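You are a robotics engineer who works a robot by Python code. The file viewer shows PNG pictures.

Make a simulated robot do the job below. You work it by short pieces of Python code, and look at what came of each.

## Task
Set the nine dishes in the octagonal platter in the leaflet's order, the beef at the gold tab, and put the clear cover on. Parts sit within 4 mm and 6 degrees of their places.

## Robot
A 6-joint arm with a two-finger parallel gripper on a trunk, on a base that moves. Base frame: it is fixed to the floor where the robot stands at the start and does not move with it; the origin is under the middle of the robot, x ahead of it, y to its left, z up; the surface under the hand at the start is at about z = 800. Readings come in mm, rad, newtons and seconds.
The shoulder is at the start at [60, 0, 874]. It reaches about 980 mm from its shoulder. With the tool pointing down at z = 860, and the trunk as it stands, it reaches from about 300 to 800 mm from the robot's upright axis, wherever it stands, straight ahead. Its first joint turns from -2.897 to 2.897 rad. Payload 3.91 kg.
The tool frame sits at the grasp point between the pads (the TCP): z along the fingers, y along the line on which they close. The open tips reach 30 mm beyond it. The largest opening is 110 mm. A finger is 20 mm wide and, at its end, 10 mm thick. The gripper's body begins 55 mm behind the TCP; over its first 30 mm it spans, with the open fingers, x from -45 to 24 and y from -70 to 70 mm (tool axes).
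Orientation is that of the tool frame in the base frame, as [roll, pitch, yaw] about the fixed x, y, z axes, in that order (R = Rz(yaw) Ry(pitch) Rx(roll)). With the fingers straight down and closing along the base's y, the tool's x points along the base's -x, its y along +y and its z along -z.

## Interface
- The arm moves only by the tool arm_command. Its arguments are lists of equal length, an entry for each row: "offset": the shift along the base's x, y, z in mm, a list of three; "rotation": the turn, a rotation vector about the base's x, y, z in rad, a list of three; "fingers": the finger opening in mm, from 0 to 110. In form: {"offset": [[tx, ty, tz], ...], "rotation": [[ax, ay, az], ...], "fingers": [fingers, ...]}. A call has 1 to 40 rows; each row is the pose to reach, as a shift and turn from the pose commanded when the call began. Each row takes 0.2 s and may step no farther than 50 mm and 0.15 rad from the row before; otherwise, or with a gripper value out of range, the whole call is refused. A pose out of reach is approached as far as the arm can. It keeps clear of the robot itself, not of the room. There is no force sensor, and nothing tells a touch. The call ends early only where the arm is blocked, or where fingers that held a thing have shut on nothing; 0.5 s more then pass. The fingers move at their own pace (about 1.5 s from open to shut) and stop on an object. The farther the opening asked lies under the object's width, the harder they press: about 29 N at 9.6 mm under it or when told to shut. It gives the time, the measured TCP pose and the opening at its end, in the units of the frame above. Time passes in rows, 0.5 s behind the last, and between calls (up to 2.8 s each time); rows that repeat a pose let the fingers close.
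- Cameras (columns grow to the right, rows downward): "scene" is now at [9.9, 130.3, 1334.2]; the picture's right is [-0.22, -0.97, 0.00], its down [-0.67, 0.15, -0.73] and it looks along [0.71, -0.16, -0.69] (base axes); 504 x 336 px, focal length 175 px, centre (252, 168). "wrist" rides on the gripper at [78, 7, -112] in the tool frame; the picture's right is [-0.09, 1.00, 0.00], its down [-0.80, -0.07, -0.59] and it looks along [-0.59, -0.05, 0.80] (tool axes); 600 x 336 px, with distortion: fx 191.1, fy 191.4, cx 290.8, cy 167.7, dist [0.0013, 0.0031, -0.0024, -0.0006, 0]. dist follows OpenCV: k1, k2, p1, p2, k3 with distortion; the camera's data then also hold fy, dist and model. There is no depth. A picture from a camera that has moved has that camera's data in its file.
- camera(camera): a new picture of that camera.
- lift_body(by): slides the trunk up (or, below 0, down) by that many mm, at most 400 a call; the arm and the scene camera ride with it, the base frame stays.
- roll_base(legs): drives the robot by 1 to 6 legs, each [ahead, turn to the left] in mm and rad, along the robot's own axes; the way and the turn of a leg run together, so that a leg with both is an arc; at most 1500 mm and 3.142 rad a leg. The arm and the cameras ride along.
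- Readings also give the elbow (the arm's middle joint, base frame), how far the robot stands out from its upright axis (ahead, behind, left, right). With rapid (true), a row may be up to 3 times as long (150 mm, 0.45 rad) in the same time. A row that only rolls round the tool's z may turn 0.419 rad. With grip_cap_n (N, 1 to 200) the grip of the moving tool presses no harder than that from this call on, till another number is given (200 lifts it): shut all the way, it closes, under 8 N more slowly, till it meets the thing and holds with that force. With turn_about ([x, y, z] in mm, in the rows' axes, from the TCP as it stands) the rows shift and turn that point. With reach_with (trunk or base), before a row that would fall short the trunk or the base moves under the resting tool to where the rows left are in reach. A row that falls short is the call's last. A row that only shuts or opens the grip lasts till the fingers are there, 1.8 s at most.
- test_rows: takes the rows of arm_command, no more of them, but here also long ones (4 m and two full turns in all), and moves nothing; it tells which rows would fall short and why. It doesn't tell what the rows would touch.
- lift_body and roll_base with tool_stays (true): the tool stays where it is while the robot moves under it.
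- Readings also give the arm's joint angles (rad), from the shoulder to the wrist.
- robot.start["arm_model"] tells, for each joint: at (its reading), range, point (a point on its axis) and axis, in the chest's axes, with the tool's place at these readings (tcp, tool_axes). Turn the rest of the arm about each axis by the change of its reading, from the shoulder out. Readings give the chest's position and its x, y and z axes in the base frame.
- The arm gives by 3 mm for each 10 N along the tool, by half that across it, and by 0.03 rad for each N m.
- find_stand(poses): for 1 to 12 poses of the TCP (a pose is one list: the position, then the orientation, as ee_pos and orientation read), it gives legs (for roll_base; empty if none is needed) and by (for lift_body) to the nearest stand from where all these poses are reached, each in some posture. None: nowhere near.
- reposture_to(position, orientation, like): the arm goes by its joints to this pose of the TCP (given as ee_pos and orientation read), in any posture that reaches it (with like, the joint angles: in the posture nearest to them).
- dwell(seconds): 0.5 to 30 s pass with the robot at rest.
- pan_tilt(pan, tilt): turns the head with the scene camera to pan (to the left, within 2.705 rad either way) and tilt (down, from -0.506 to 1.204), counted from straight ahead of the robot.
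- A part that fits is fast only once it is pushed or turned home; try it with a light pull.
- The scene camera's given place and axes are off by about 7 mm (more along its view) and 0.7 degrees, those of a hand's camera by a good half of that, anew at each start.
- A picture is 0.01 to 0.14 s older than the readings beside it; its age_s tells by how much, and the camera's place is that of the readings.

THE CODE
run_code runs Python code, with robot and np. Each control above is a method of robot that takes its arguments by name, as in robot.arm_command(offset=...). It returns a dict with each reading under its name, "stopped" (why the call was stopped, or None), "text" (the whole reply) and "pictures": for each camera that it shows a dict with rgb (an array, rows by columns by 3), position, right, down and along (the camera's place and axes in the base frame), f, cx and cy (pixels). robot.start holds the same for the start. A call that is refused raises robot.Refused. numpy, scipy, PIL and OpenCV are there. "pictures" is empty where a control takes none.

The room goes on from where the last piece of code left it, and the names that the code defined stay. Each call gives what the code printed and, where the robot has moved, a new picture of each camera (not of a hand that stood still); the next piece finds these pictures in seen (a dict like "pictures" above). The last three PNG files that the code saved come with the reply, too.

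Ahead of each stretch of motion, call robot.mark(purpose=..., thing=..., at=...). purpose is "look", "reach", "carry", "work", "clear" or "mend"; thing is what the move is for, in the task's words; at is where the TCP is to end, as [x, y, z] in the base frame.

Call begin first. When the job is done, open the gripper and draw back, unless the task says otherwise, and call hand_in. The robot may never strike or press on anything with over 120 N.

Request:
begin()

```text
The code runs in /workdir/runs/start0.
time_s: 0.0
ee_pos: [373.6, -298.7, 1048.4]
orientation: [-3.141, 0.0, -3.142]
finger_gap: 110.3
joint angles: [0.759, 0.058, 0.0, 1.66, 0.0, 1.424, -0.759]
elbow: [103.3, -42.0, 1267.6]
trunk travel left (down, up): [-299.0, 311.0]
robot x, y, heading: [3.3, -0.5, -0.005]
stands out: [429.0, 260.0, 263.0, 367.0]
chest position: [-0.2, -0.1, 873.4]
chest axes: [[1.0, 0.0001, 0.0], [-0.0001, 1.0, 0.0], [0.0, 0.0, 1.0]]
head pan, tilt: [-0.223, 0.756]
at 0 s; pictures: scene, wrist
```

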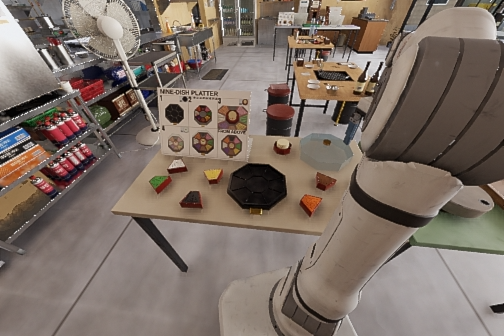

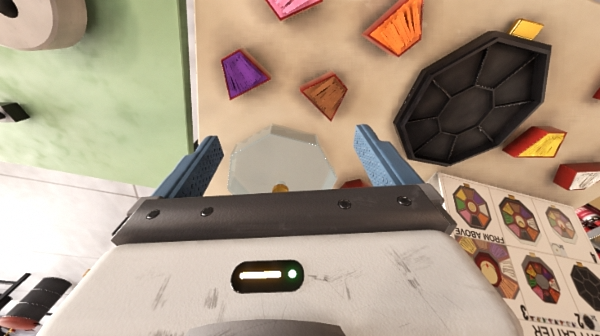

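```python
from PIL import Image
import cv2, json
print({k:v for k,v in robot.start.items() if k not in('pictures','text')})
for k,p in robot.start['pictures'].items():
    print(k,{a:b for a,b in p.items() if a!='rgb'})
def up(p,name,box=None,s=3):
    im=Image.fromarray(np.asarray(p['rgb'] if isinstance(p,dict) else p).astype(np.uint8))
    if box: im=im.crop(box)
    im=im.resize((int(im.width*s),int(im.height*s)),Image.BICUBIC); im.save(name)
S0=robot.start['pictures']['scene'];W0=robot.start['pictures']['wrist']
up(S0,'a.png',(100,75,380,240),5)
up(W0,'b.png',None,2.5)
up(S0,'c.png',(150,80,260,170),10)
```

```text
{'stopped': None, 'time_s': 0.0, 'ee_pos': [373.6, -298.7, 1048.4], 'orientation': [-3.141, 0.0, -3.142], 'finger_gap': 110.3, 'joint angles': [0.759, 0.058, 0.0, 1.66, 0.0, 1.424, -0.759], 'elbow': [103.3, -42.0, 1267.6], 'trunk travel left (down, up)': [-299.0, 311.0], 'robot x, y, heading': [3.3, -0.5, -0.005], 'stands out': [429.0, 260.0, 263.0, 367.0], 'chest position': [-0.2, -0.1, 873.4], 'chest axes': [[1.0, 0.0001, 0.0], [-0.0001, 1.0, 0.0], [0.0, 0.0, 1.0]], 'head pan, tilt': [-0.223, 0.756], 'arm_model': {'at': [0.75869, 0.05725, 0.0, 1.65963, 0.0, 1.42471, -0.75852], 'range': [[-2.86234, 2.86234], [-1.46608, 2.05949], [0.0, 0.0], [0.03491, 2.56563], [-2.86234, 2.86234], [-2.00713, 2.00713], [-3.00197, 3.00197]], 'point': [[60.0, 0.0, -159.8], [60.0, 0.0, 0.2], [64.9, -4.7, 120.0], [103.9, -41.7, 397.3], [192.9, -126.1, 417.5], [373.6, -297.3, 380.9], [373.6, -297.3, 310.9]], 'axis': [[0.0, 0.0, -1.0], [0.688, 0.7257, 0.0], [0.0, 0.0, 0.0], [0.688, 0.7257, 0.0], [0.718, -0.6806, -0.1456], [0.688, 0.7258, -0.0001], [-0.0001, 0.0, -1.0]], 'slides': [False, False, False, False, False, False, False], 'tcp': [373.6, -297.3, 175.9], 'tool_axes': [[-1.0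, 0.0001, 0.0001], [0.0001, 1.0, 0.0], [-0.0001, 0.0, -1.0]]}}
scene {'position': array([   9.9,  130.3, 1334.2]), 'right': array([-0.2222, -0.975 ,  0.    ]), 'down': array([-0.6688,  0.1524, -0.7277]), 'along': array([ 0.7095, -0.1617, -0.6859]), 'f': 175.1, 'cx': 252.0, 'cy': 168.0, 'age_s': 0.115}
wrist {'position': array([ 295. , -289.1, 1161.7]), 'right': array([ 8.740e-02,  9.962e-01, -4.000e-04]), 'down': array([ 0.8014, -0.0701,  0.5939]), 'along': array([ 0.5917, -0.0522, -0.8045]), 'f': 191.1, 'cx': 290.8, 'cy': 167.7, 'fy': 191.4, 'dist': array([ 0.0013,  0.0031, -0.0024, -0.0006,  0.    ]), 'model': 'radial', 'age_s': 0.111}
at 0 s; pictures: a.png, b.png, c.png
```

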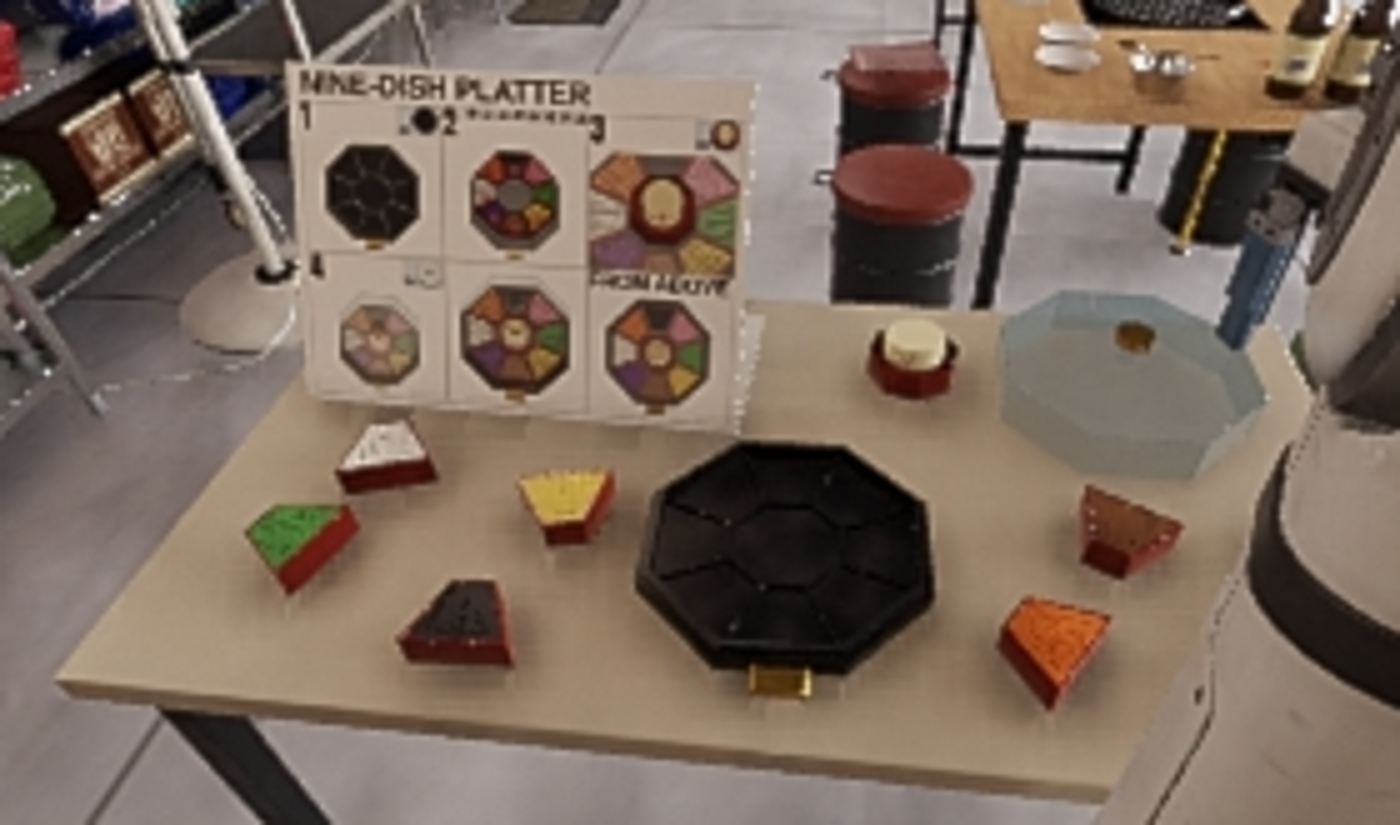

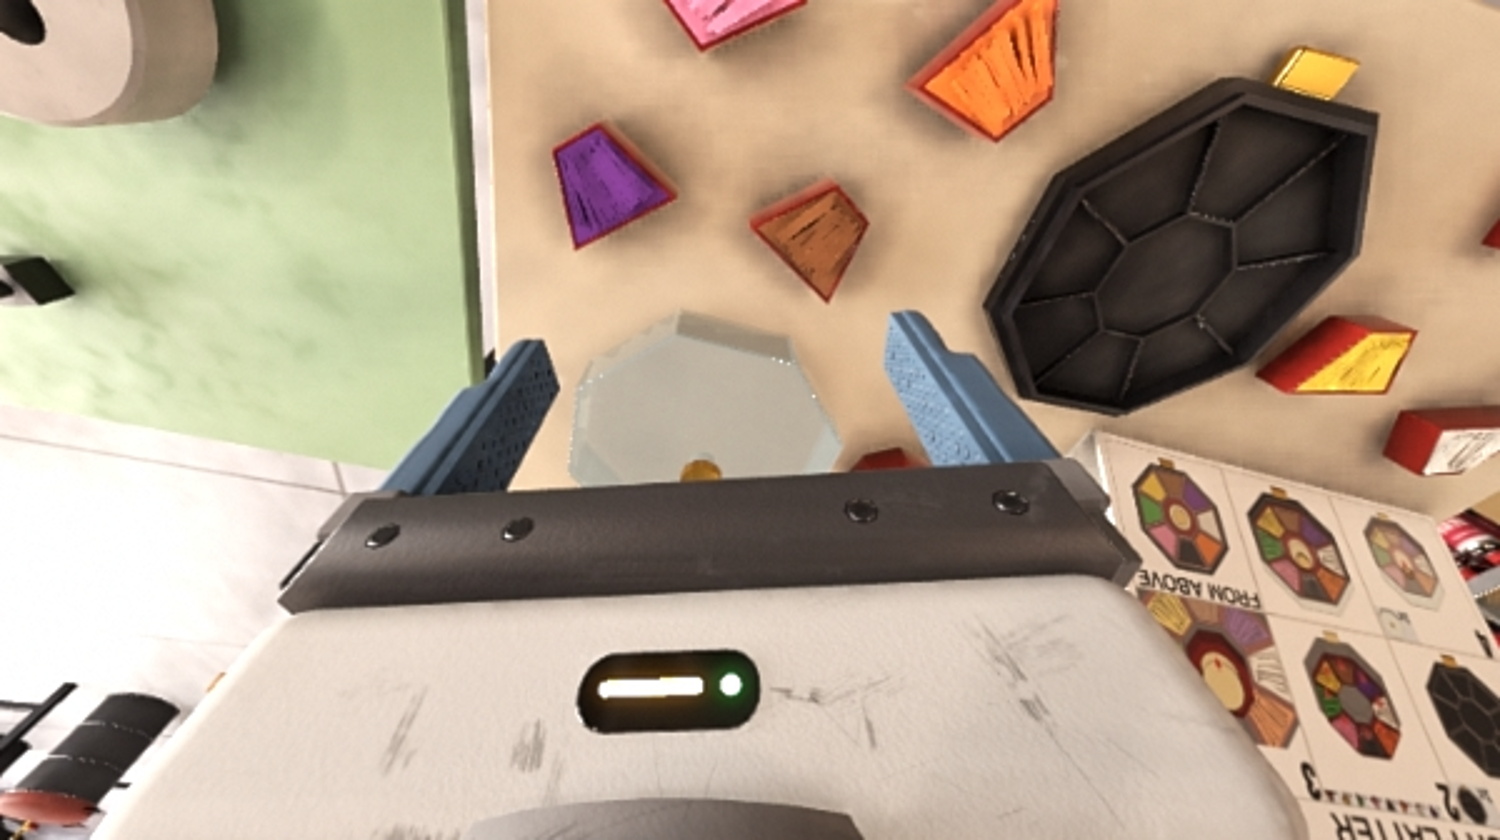

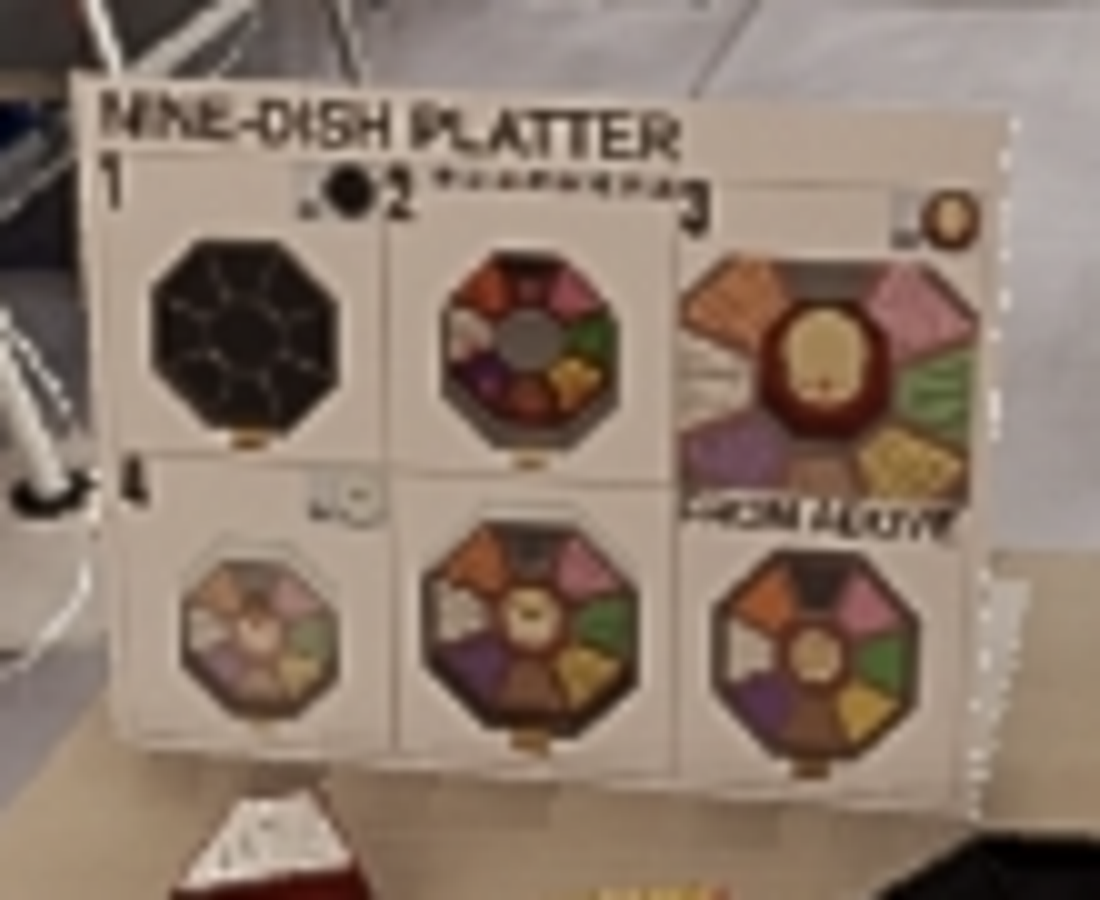

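```python
def ray(p,u,v):
    fx=p['f'];fy=p.get('fy',fx)
    if 'dist' in p:
        K=np.array([[fx,0,p['cx']],[0,fy,p['cy']],[0,0,1]])
        x,y=cv2.undistortPoints(np.array([[[u,v]]],float),K,np.array(p['dist'],float))[0,0]
    else: x,y=(u-p['cx'])/fx,(v-p['cy'])/fy
    d=x*p['right']+y*p['down']+p['along']; return d/np.linalg.norm(d)
def hit(p,u,v,z):
    d=ray(p,u,v); return p['position']+d*(z-p['position'][2])/d[2]
def proj(p,X):
    X=np.asarray(X,float); D=X-p['position']
    z=D@p['along']; x=D@p['right']/z; y=D@p['down']/z
    if 'dist' in p:
        k1,k2,p1,p2,k3=p['dist']; r2=x*x+y*y; f=1+k1*r2+k2*r2*r2+k3*r2**3
        x,y=x*f+2*p1*x*y+p2*(r2+2*x*x), y*f+p1*(r2+2*y*y)+2*p2*x*y
    return np.stack([x*p['f']+p['cx'],y*p.get('fy',p['f'])+p['cy']],-1)
def tri(obs):
    A=np.zeros((3,3));b=np.zeros(3)
    for p,u,v in obs:
        d=ray(p,u,v);M=np.eye(3)-np.outer(d,d);A+=M;b+=M@p['position']
    X=np.linalg.solve(A,b)
    return X,[np.round(proj(p,X)-[u,v],1) for p,u,v in obs]
def ortho(p,z,x0,x1,y0,y1,s=2,name=None,grid=50):
    xs=np.arange(x1,x0,-1/s); ys=np.arange(y1,y0,-1/s)
    X,Y=np.meshgrid(xs,ys,indexing='ij')
    P=np.stack([X,Y,np.full_like(X,z)],-1); uv=proj(p,P).astype(np.float32)-0.5
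    im=cv2.remap(np.asarray(p['rgb']).astype(np.uint8),uv[...,0],uv[...,1],cv2.INTER_CUBIC)
    im[((P-p['position'])@p['along'])<1]=0
    if grid:
        for x in range(int(np.ceil(x0/grid)*grid),int(x1),grid):
            for y in range(int(np.ceil(y0/grid)*grid),int(y1),grid):
                c=(int((y1-y)*s),int((x1-x)*s)); cv2.drawMarker(im,c,(0,255,255),cv2.MARKER_CROSS,6,1)
            cv2.putText(im,str(x),(0,int((x1-x)*s)),0,0.4,(0,0,255),1)
        for y in range(int(np.ceil(y0/grid)*grid),int(y1),grid):
            cv2.putText(im,str(y),(int((y1-y)*s),10),0,0.4,(0,0,255),1)
    if name: Image.fromarray(im).save(name)
    return im
np.set_printoptions(precision=2,suppress=True,linewidth=150)
ortho(S0,825,200,800,-550,450,1.5,'a.png')
ortho(W0,825,200,800,-550,450,1.5,'b.png')
Image.fromarray(np.asarray(W0['rgb']).astype(np.uint8)).crop((430,160,600,336)).rotate(180).resize((170*7,176*7),Image.BICUBIC).save('c.png')
def s5(u,v): return (S0,100+u/5,75+v/5)
def w25(u,v): return (W0,u/2.5,v/2.5)
for a,b in [((1087,485),(828,302)),((1184,524),(751,220)),((1110,615),(918,94)),((1035,596),(996,141)),((811,680),(1299,46)),((750,678),(1360,62)),((520,478),(1384,393)),((612,470),(1292,392))]:
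    print(tri([s5(*a),w25(*b)]))
```

```text
(array([ 432.12, -231.03,  848.31]), [array([0.1, 0.1]), array([0.1, 0.3])])
(array([ 374.41, -280.31,  850.87]), [array([0.4, 0.3]), array([0.6, 1. ])])
(array([ 316.58, -186.63,  844.66]), [array([-0.2, -0.2]), array([-0.3, -0.7])])
(array([ 341.68, -141.1 ,  848.77]), [array([-0.4, -0.5]), array([-0.5, -1.4])])
(array([318.92,  23.79, 828.63]), [array([0.4, 0.5]), array([0.5, 1.5])])
(array([330.19,  62.92, 827.13]), [array([0.4, 0.6]), array([0.5, 1.6])])
(array([548.4 , 206.74, 843.4 ]), [array([-0.1, -0.5]), array([-0.5, -0.9])])
(array([539.18, 133.41, 845.31]), [array([-0.1, -0.4]), array([-0.4, -0.9])])
at 0 s; pictures: a.png, b.png, c.png
```

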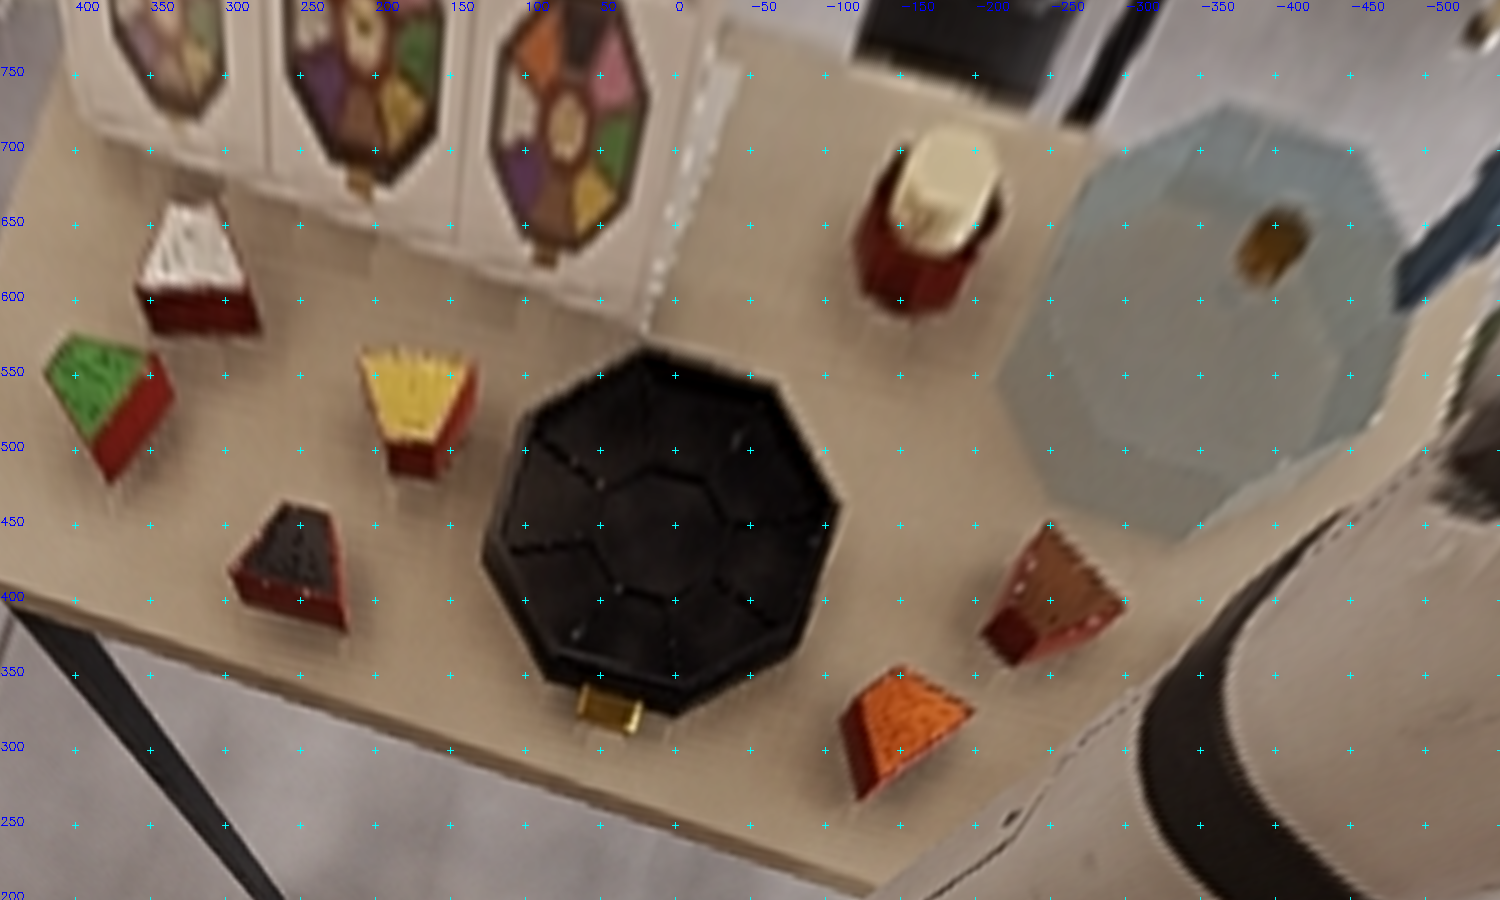

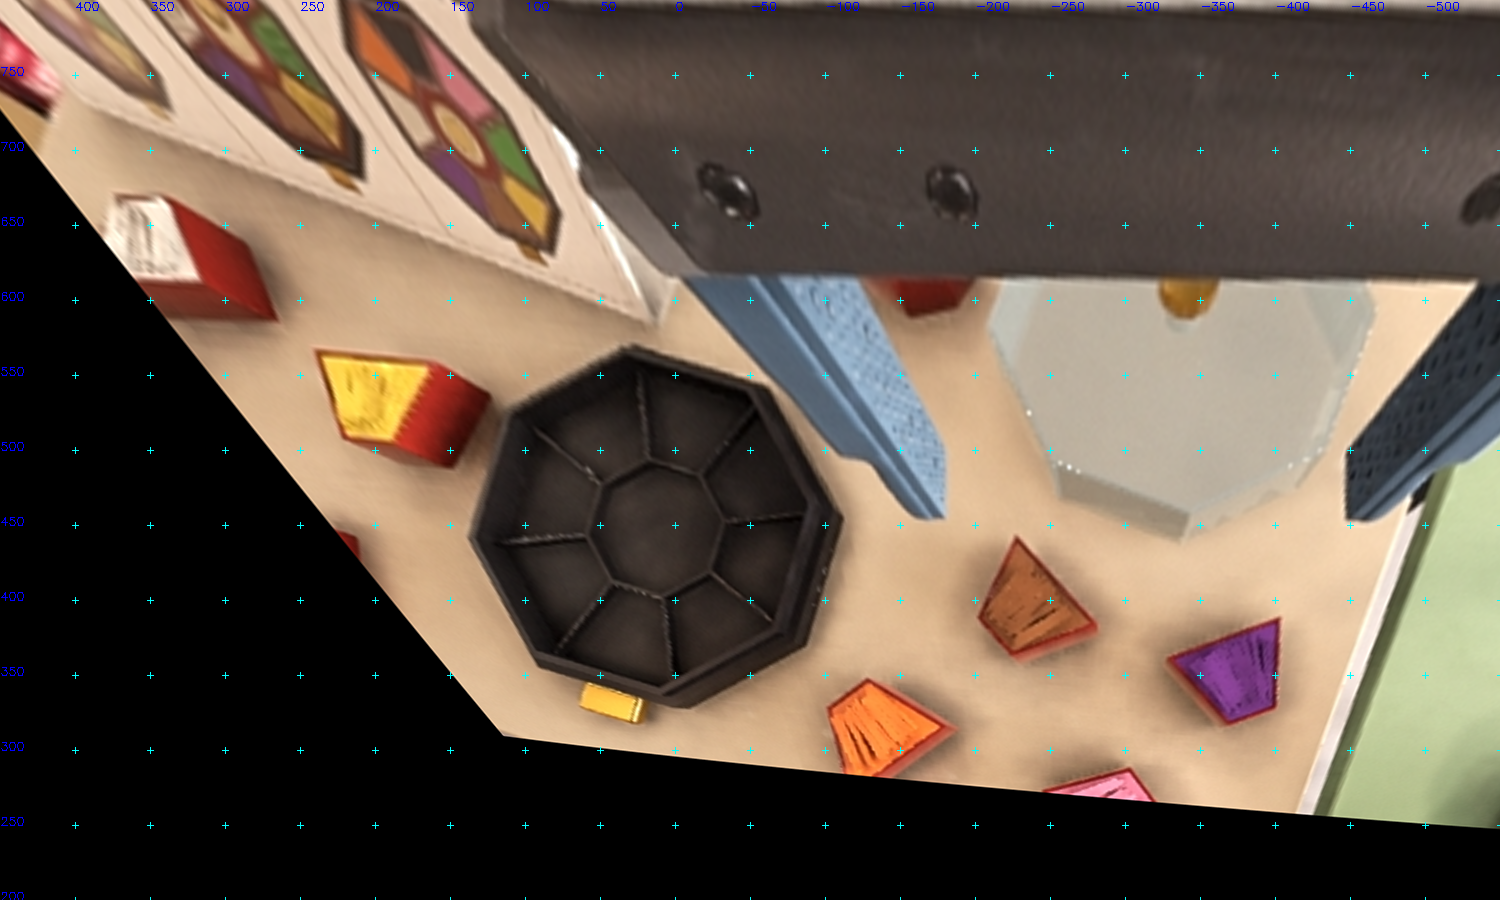

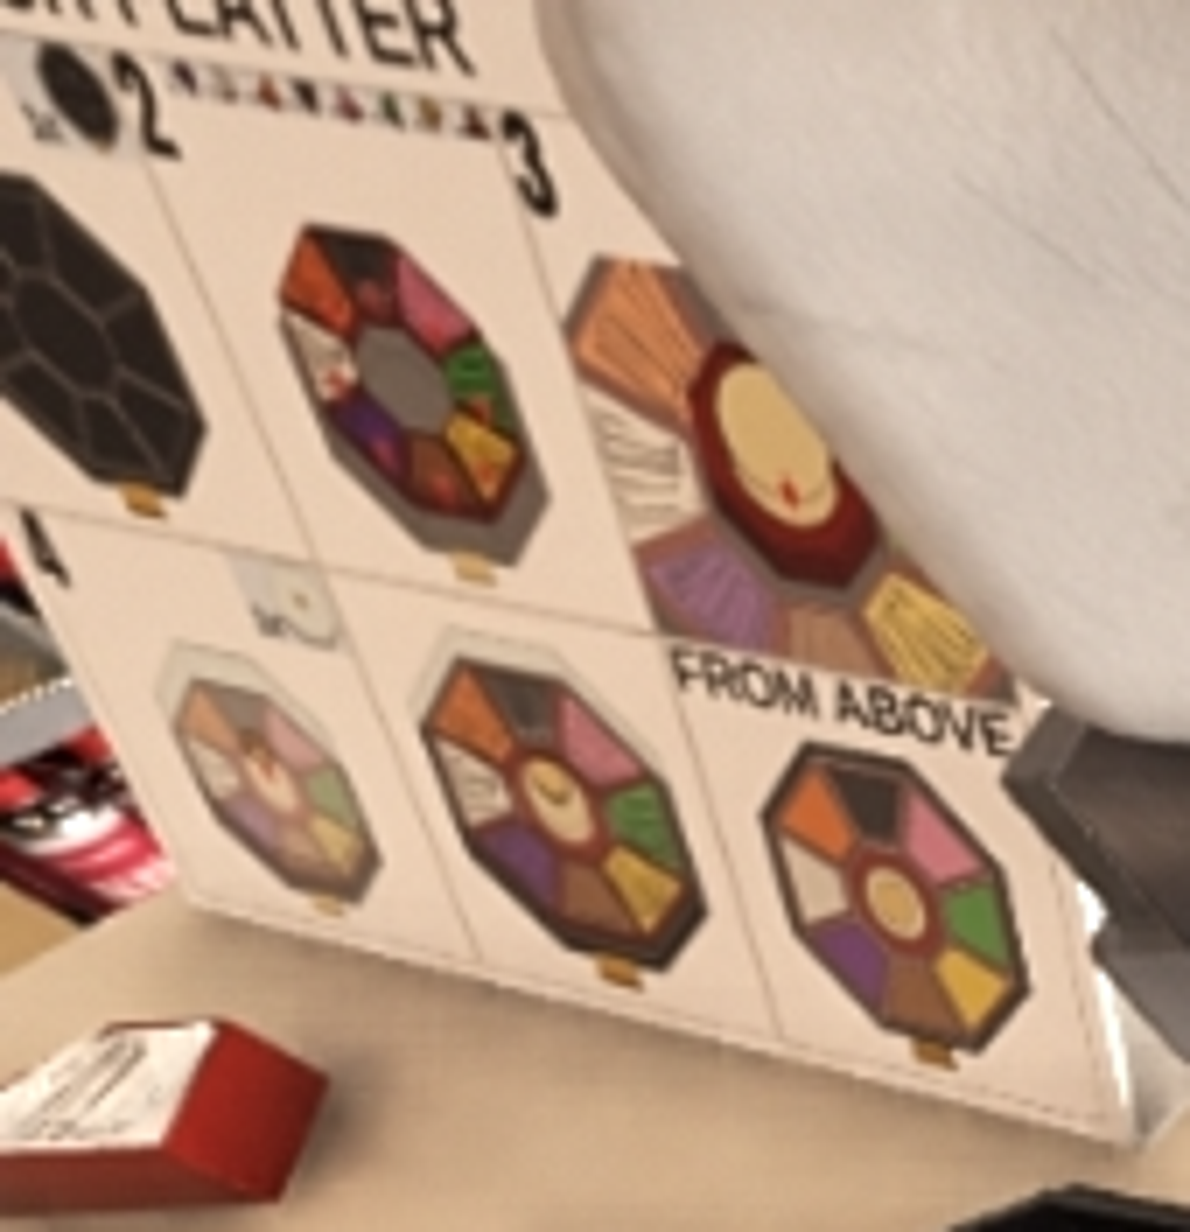

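```python
def zoom(p,name,box,s,gamma=1.0):
    a=np.asarray(p['rgb']).astype(np.float32)/255
    a=(a**gamma*255).astype(np.uint8)
    im=Image.fromarray(a).crop(box); im=im.resize((int(im.width*s),int(im.height*s)),Image.BICUBIC); 
    if name: im.save(name)
    return np.array(im)
zoom(W0,'a.png',(385,10,600,195),6,0.6)
zoom(S0,'b.png',(215,150,300,225),14,0.5)
zoom(W0,'c.png',(210,0,430,130),6,1);
```

```text
at 0 s; pictures: a.png, b.png, c.png
```

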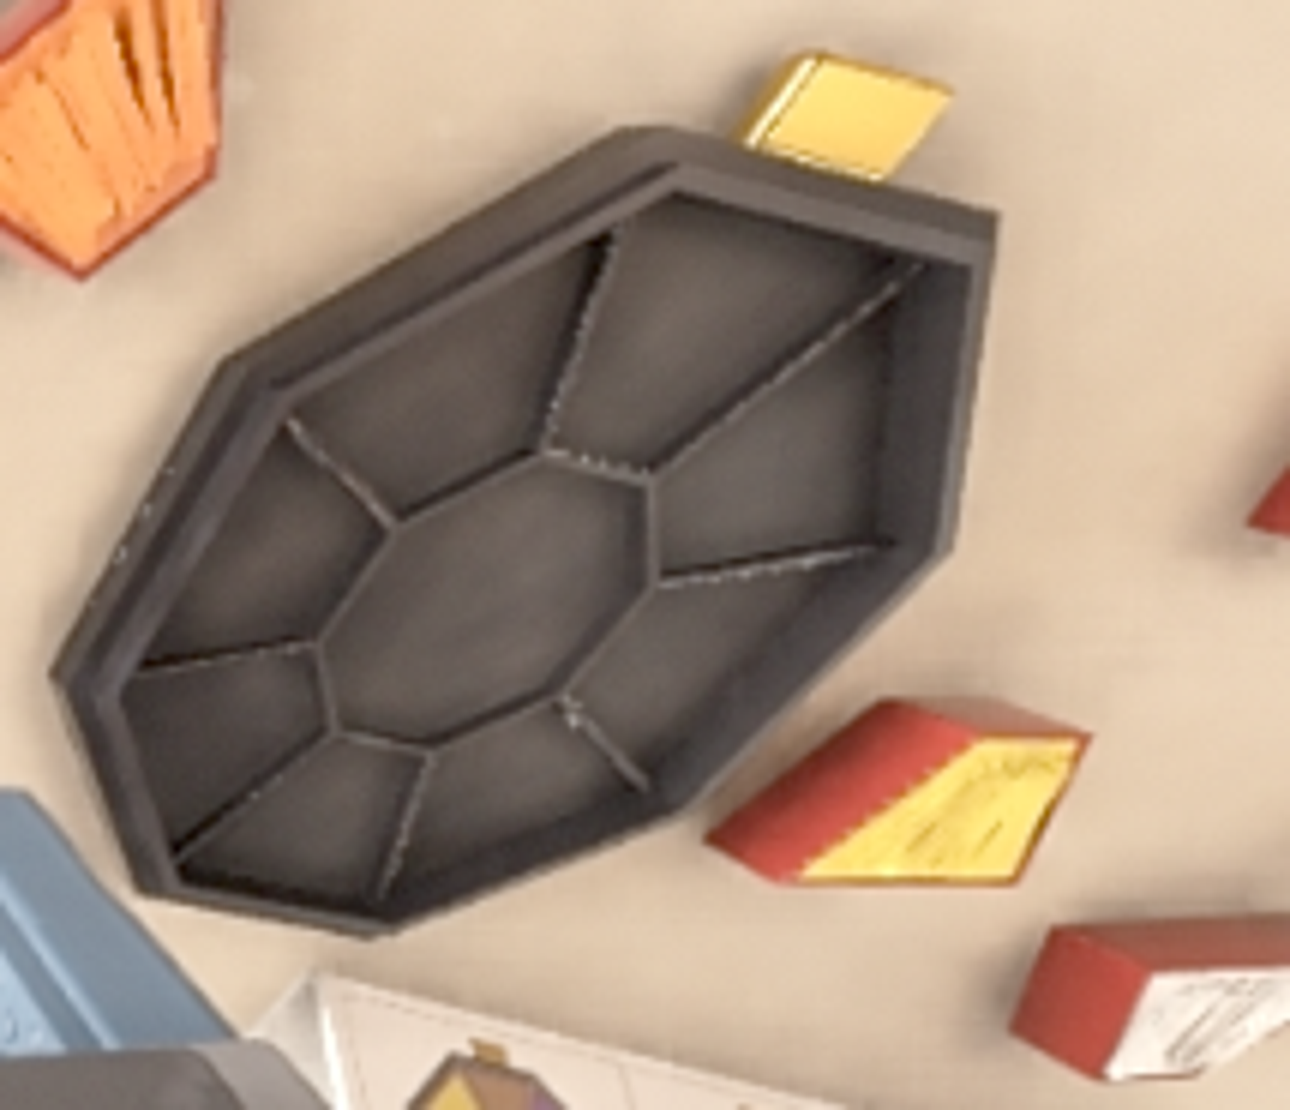

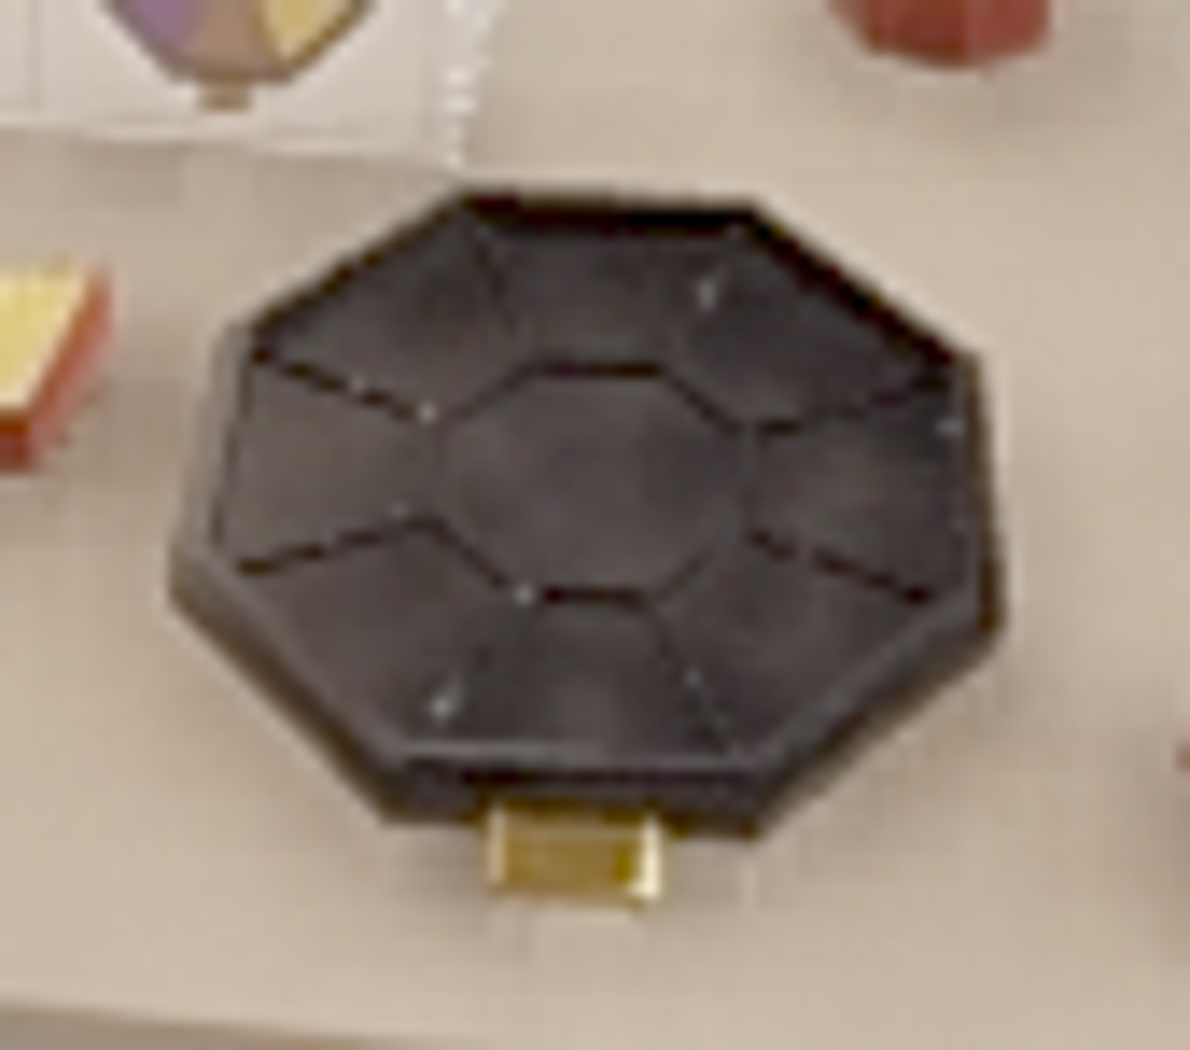

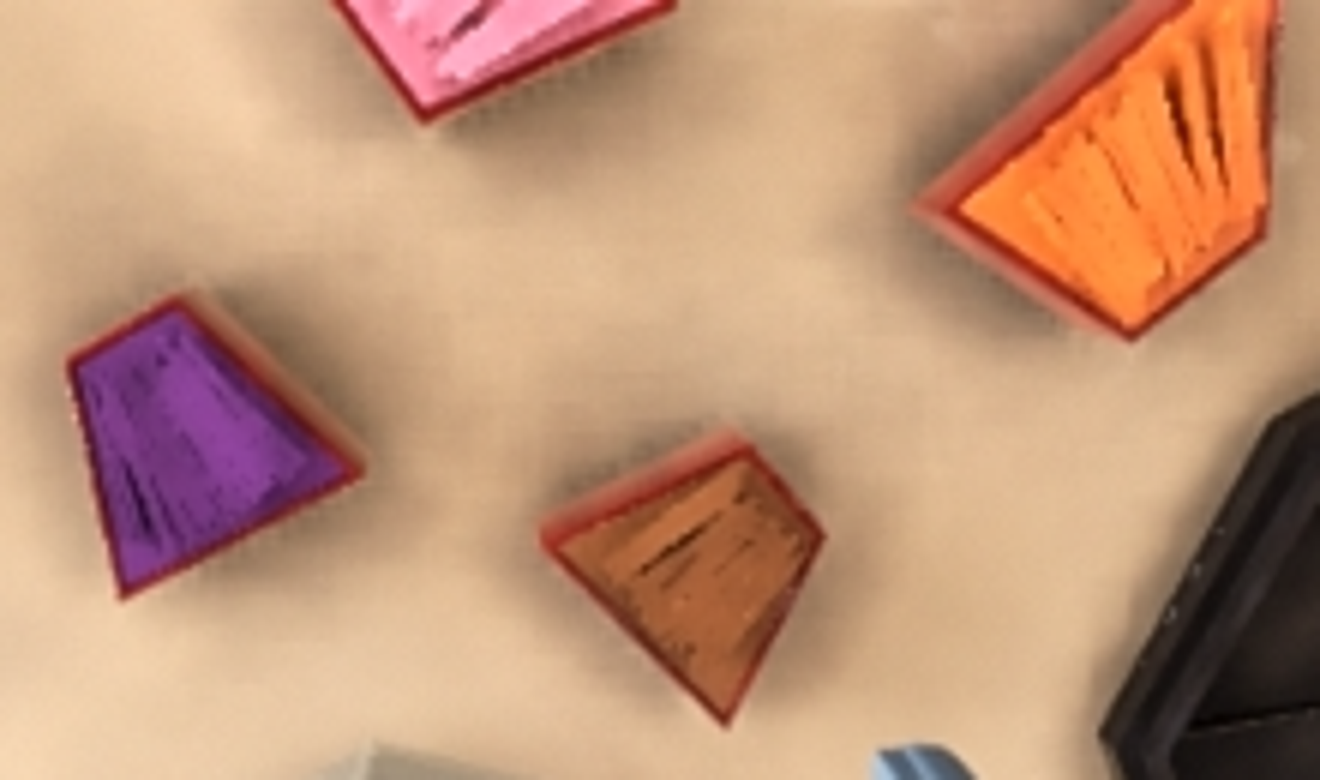

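```python
from scipy.spatial.transform import Rotation as Rot
from scipy.ndimage import gaussian_filter1d
from scipy.optimize import least_squares
CMD=dict(p=np.array(robot.start['ee_pos'],float),psi=0.0,f=110.0)
LOG=[]
def Rz(a): return Rot.from_euler('z',a,degrees=True).as_matrix()
R0=np.diag([-1.,1,-1])
def plan(wps,blend=12,vmax=42,wmax=8.0,acc=0.34):
    # wps: (xyz, psi_deg, fingers[, speed mm/row]); returns rows [x,y,z,psi,f]
    pts=[np.r_[CMD['p'],CMD['psi'],CMD['f']]];T=[0]
    for w in wps:
        q=np.r_[np.asarray(w[0],float),w[1],w[2]]; v=w[3] if len(w)>3 else vmax
        d=q-pts[-1]; T.append(T[-1]+max(np.linalg.norm(d[:3])/v,abs(d[3])/wmax,abs(d[4])/14,0.3)); pts.append(q)
    pts=np.array(pts);T=np.array(T)
    pad=1.3; n=int(np.ceil(T[-1]+2*pad)); T=T*(n-2*pad)/T[-1]+pad
    tt=np.arange(0,n*20+1)/20
    Q=np.stack([np.interp(tt,T,pts[:,i]) for i in range(5)],1)
    k=np.hanning(int(2*pad*20)+1);k/=k.sum();h=len(k)//2
    Q=np.stack([np.convolve(np.pad(Q[:,i],h,'edge'),k,'valid') for i in range(5)],1)
    rows=Q[20::20]; rows[-1]=pts[-1]
    return rows
def args(rows):
    return dict(offset=(rows[:,:3]-CMD['p']).round(3).tolist(),rotation=[[0,0,float(np.radians(a-CMD['psi']))] for a in rows[:,3]],fingers=np.clip(rows[:,4],0,110).round(1).tolist())
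def Rof(r): return Rot.from_euler('xyz',r['orientation']).as_matrix()
def show(r):
    e=Rot.from_matrix(Rof(r)@(Rz(CMD['psi'])@R0).T).as_rotvec(degrees=True)
    print('t',r['time_s'],'ee',r['ee_pos'],'err',np.array(r['ee_pos'])-CMD['p'],'roterr',e,'gap',r['finger_gap'],'stop',r['stopped'],'\n  q',r['joint angles'],'chest',r['chest position'],'base',r['robot x, y, heading'])
def run(rows,**kw):
    global LAST
    for i in range(0,len(rows),40):
        rr=rows[i:i+40]
        r=robot.arm_command(**args(rr),**kw)
        CMD.update(p=rr[-1,:3].copy(),psi=float(rr[-1,3]),f=float(rr[-1,4])); LAST=r; LOG.append((dict(CMD),{k:v for k,v in r.items() if k!='pictures'}))
        if r['stopped']: print('STOPPED',r['text']); show(r); raise RuntimeError('stopped')
    show(r); return r
def go(wps,**kw): return run(plan(wps),**kw)
V={}
def snap(name):
    r=robot.camera(camera='wrist'); p=dict(r['pictures']['wrist'])
    src=r if 'ee_pos' in r else LAST
    p['ee']=np.array(src['ee_pos'],float);p['R']=Rof(src);p['gap']=src['finger_gap'];p['cmd']=dict(CMD); V[name]=p
    r=robot.camera(camera='scene'); V['s_'+name]=dict(r['pictures']['scene'])
    return p
V['w0']=dict(W0,ee=np.array(robot.start['ee_pos']),R=Rof(robot.start),gap=110.3,cmd=dict(CMD));V['s_w0']=S0
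c=[hit(W0,210+u/6,v/6,848) for u,v in[(727,729),(541,541),(752,446),(828,537)]]
print(np.array(c),np.mean(c,0)); o=(c[0]+c[1]-c[2]-c[3])/2; print(o,np.linalg.norm(o),np.degrees(np.arctan2(o[1],o[0])))
rows=plan([([388,-240,935],40,74)]);print(rows)
print(robot.test_rows(**args(rows))['text'])
robot.mark(purpose='reach',thing='beef dish',at=[388,-240,865])
r=run(rows); print(r.keys()); p=snap('beef1'); up(p,'a.png',None,2.5)
```

```text
[[ 433.08 -231.19  848.  ]
 [ 376.82 -281.61  848.  ]
 [ 358.91 -227.81  848.  ]
 [ 382.41 -206.95  848.  ]] [ 387.8  -236.89  848.  ]
[ 34.28 -39.02   0.  ] 51.94118514776276 -48.69560281747348
[[ 373.81 -297.86 1046.78    0.57  109.49]
 [ 375.5  -290.97 1033.46    5.27  105.26]
 [ 378.13 -280.22 1012.7    12.59   98.67]
 [ 380.8  -269.35  991.7    20.     92.  ]
 [ 383.47 -258.48  970.7    27.41   85.33]
 [ 386.1  -247.73  949.94   34.73   78.74]
 [ 387.79 -240.84  936.62   39.43   74.51]
 [ 388.   -240.    935.     40.     74.  ]]
every row is in reach
t 1.9 ee [388.2, -239.6, 934.6] err [ 0.2  0.4 -0.4] roterr [0.17 0.29 0.14] gap 74.5 stop None 
  q [0.63, 0.052, 0.0, 1.977, 0.002, 1.115, -1.33] chest [-0.2, 0.0, 873.4] base [3.3, -0.5, -0.005]
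dict_keys(['stopped', 'text', 'time_s', 'ee_pos', 'orientation', 'finger_gap', 'joint angles', 'elbow', "joints allow a turn about the tool's z of", 'trunk travel left (down, up)', 'robot x, y, heading', 'stands out', 'chest position', 'chest axes', 'head pan, tilt', 'pictures'])
at 2 s; pictures: scene, wrist, a.png
```

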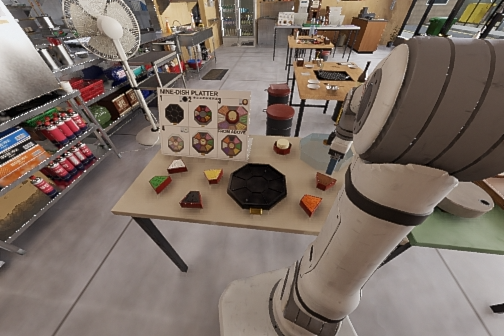

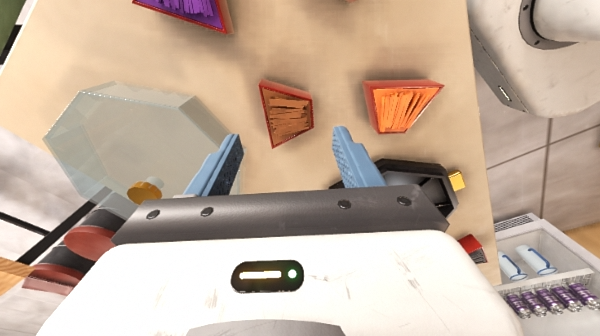

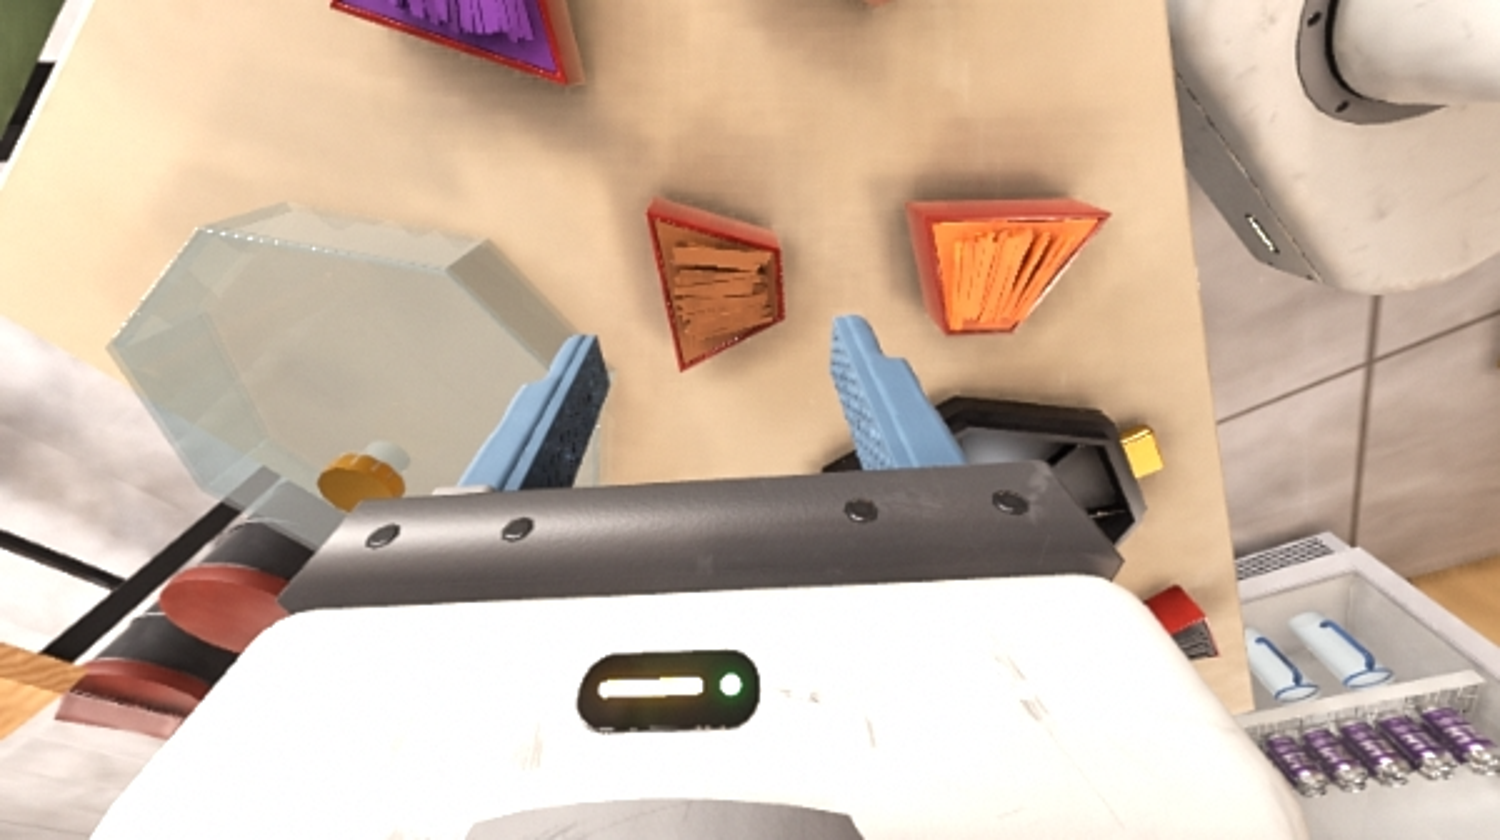

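```python
for n in ('w0','beef1'):
    p=V[n];print(p['R'].T@(p['position']-p['ee']), (p['R'].T@np.stack([p['right'],p['down'],p['along']],1)).T.round(4).tolist())
r=robot.camera(camera='wrist');print(r['text'])
zoom(V['beef1'],'a.png',(210,65,370,185),9)
zoom(V['beef1'],'b.png',(340,65,500,275),6,0.7)
zoom(V['beef1'],'c.png',(30,70,260,240),6,1.3);
```

```text
[  78.6     9.5  -113.31] [[-0.087, 0.9962, -0.0002], [-0.8014, -0.0701, -0.5939], [-0.5917, -0.0515, 0.8045]]
[  79.     8.2 -113.4] [[-0.0888, 0.9961, 0.0003], [-0.7993, -0.071, -0.5967], [-0.5943, -0.0532, 0.8025]]
taken
at 2 s; pictures: a.png, b.png, c.png
```

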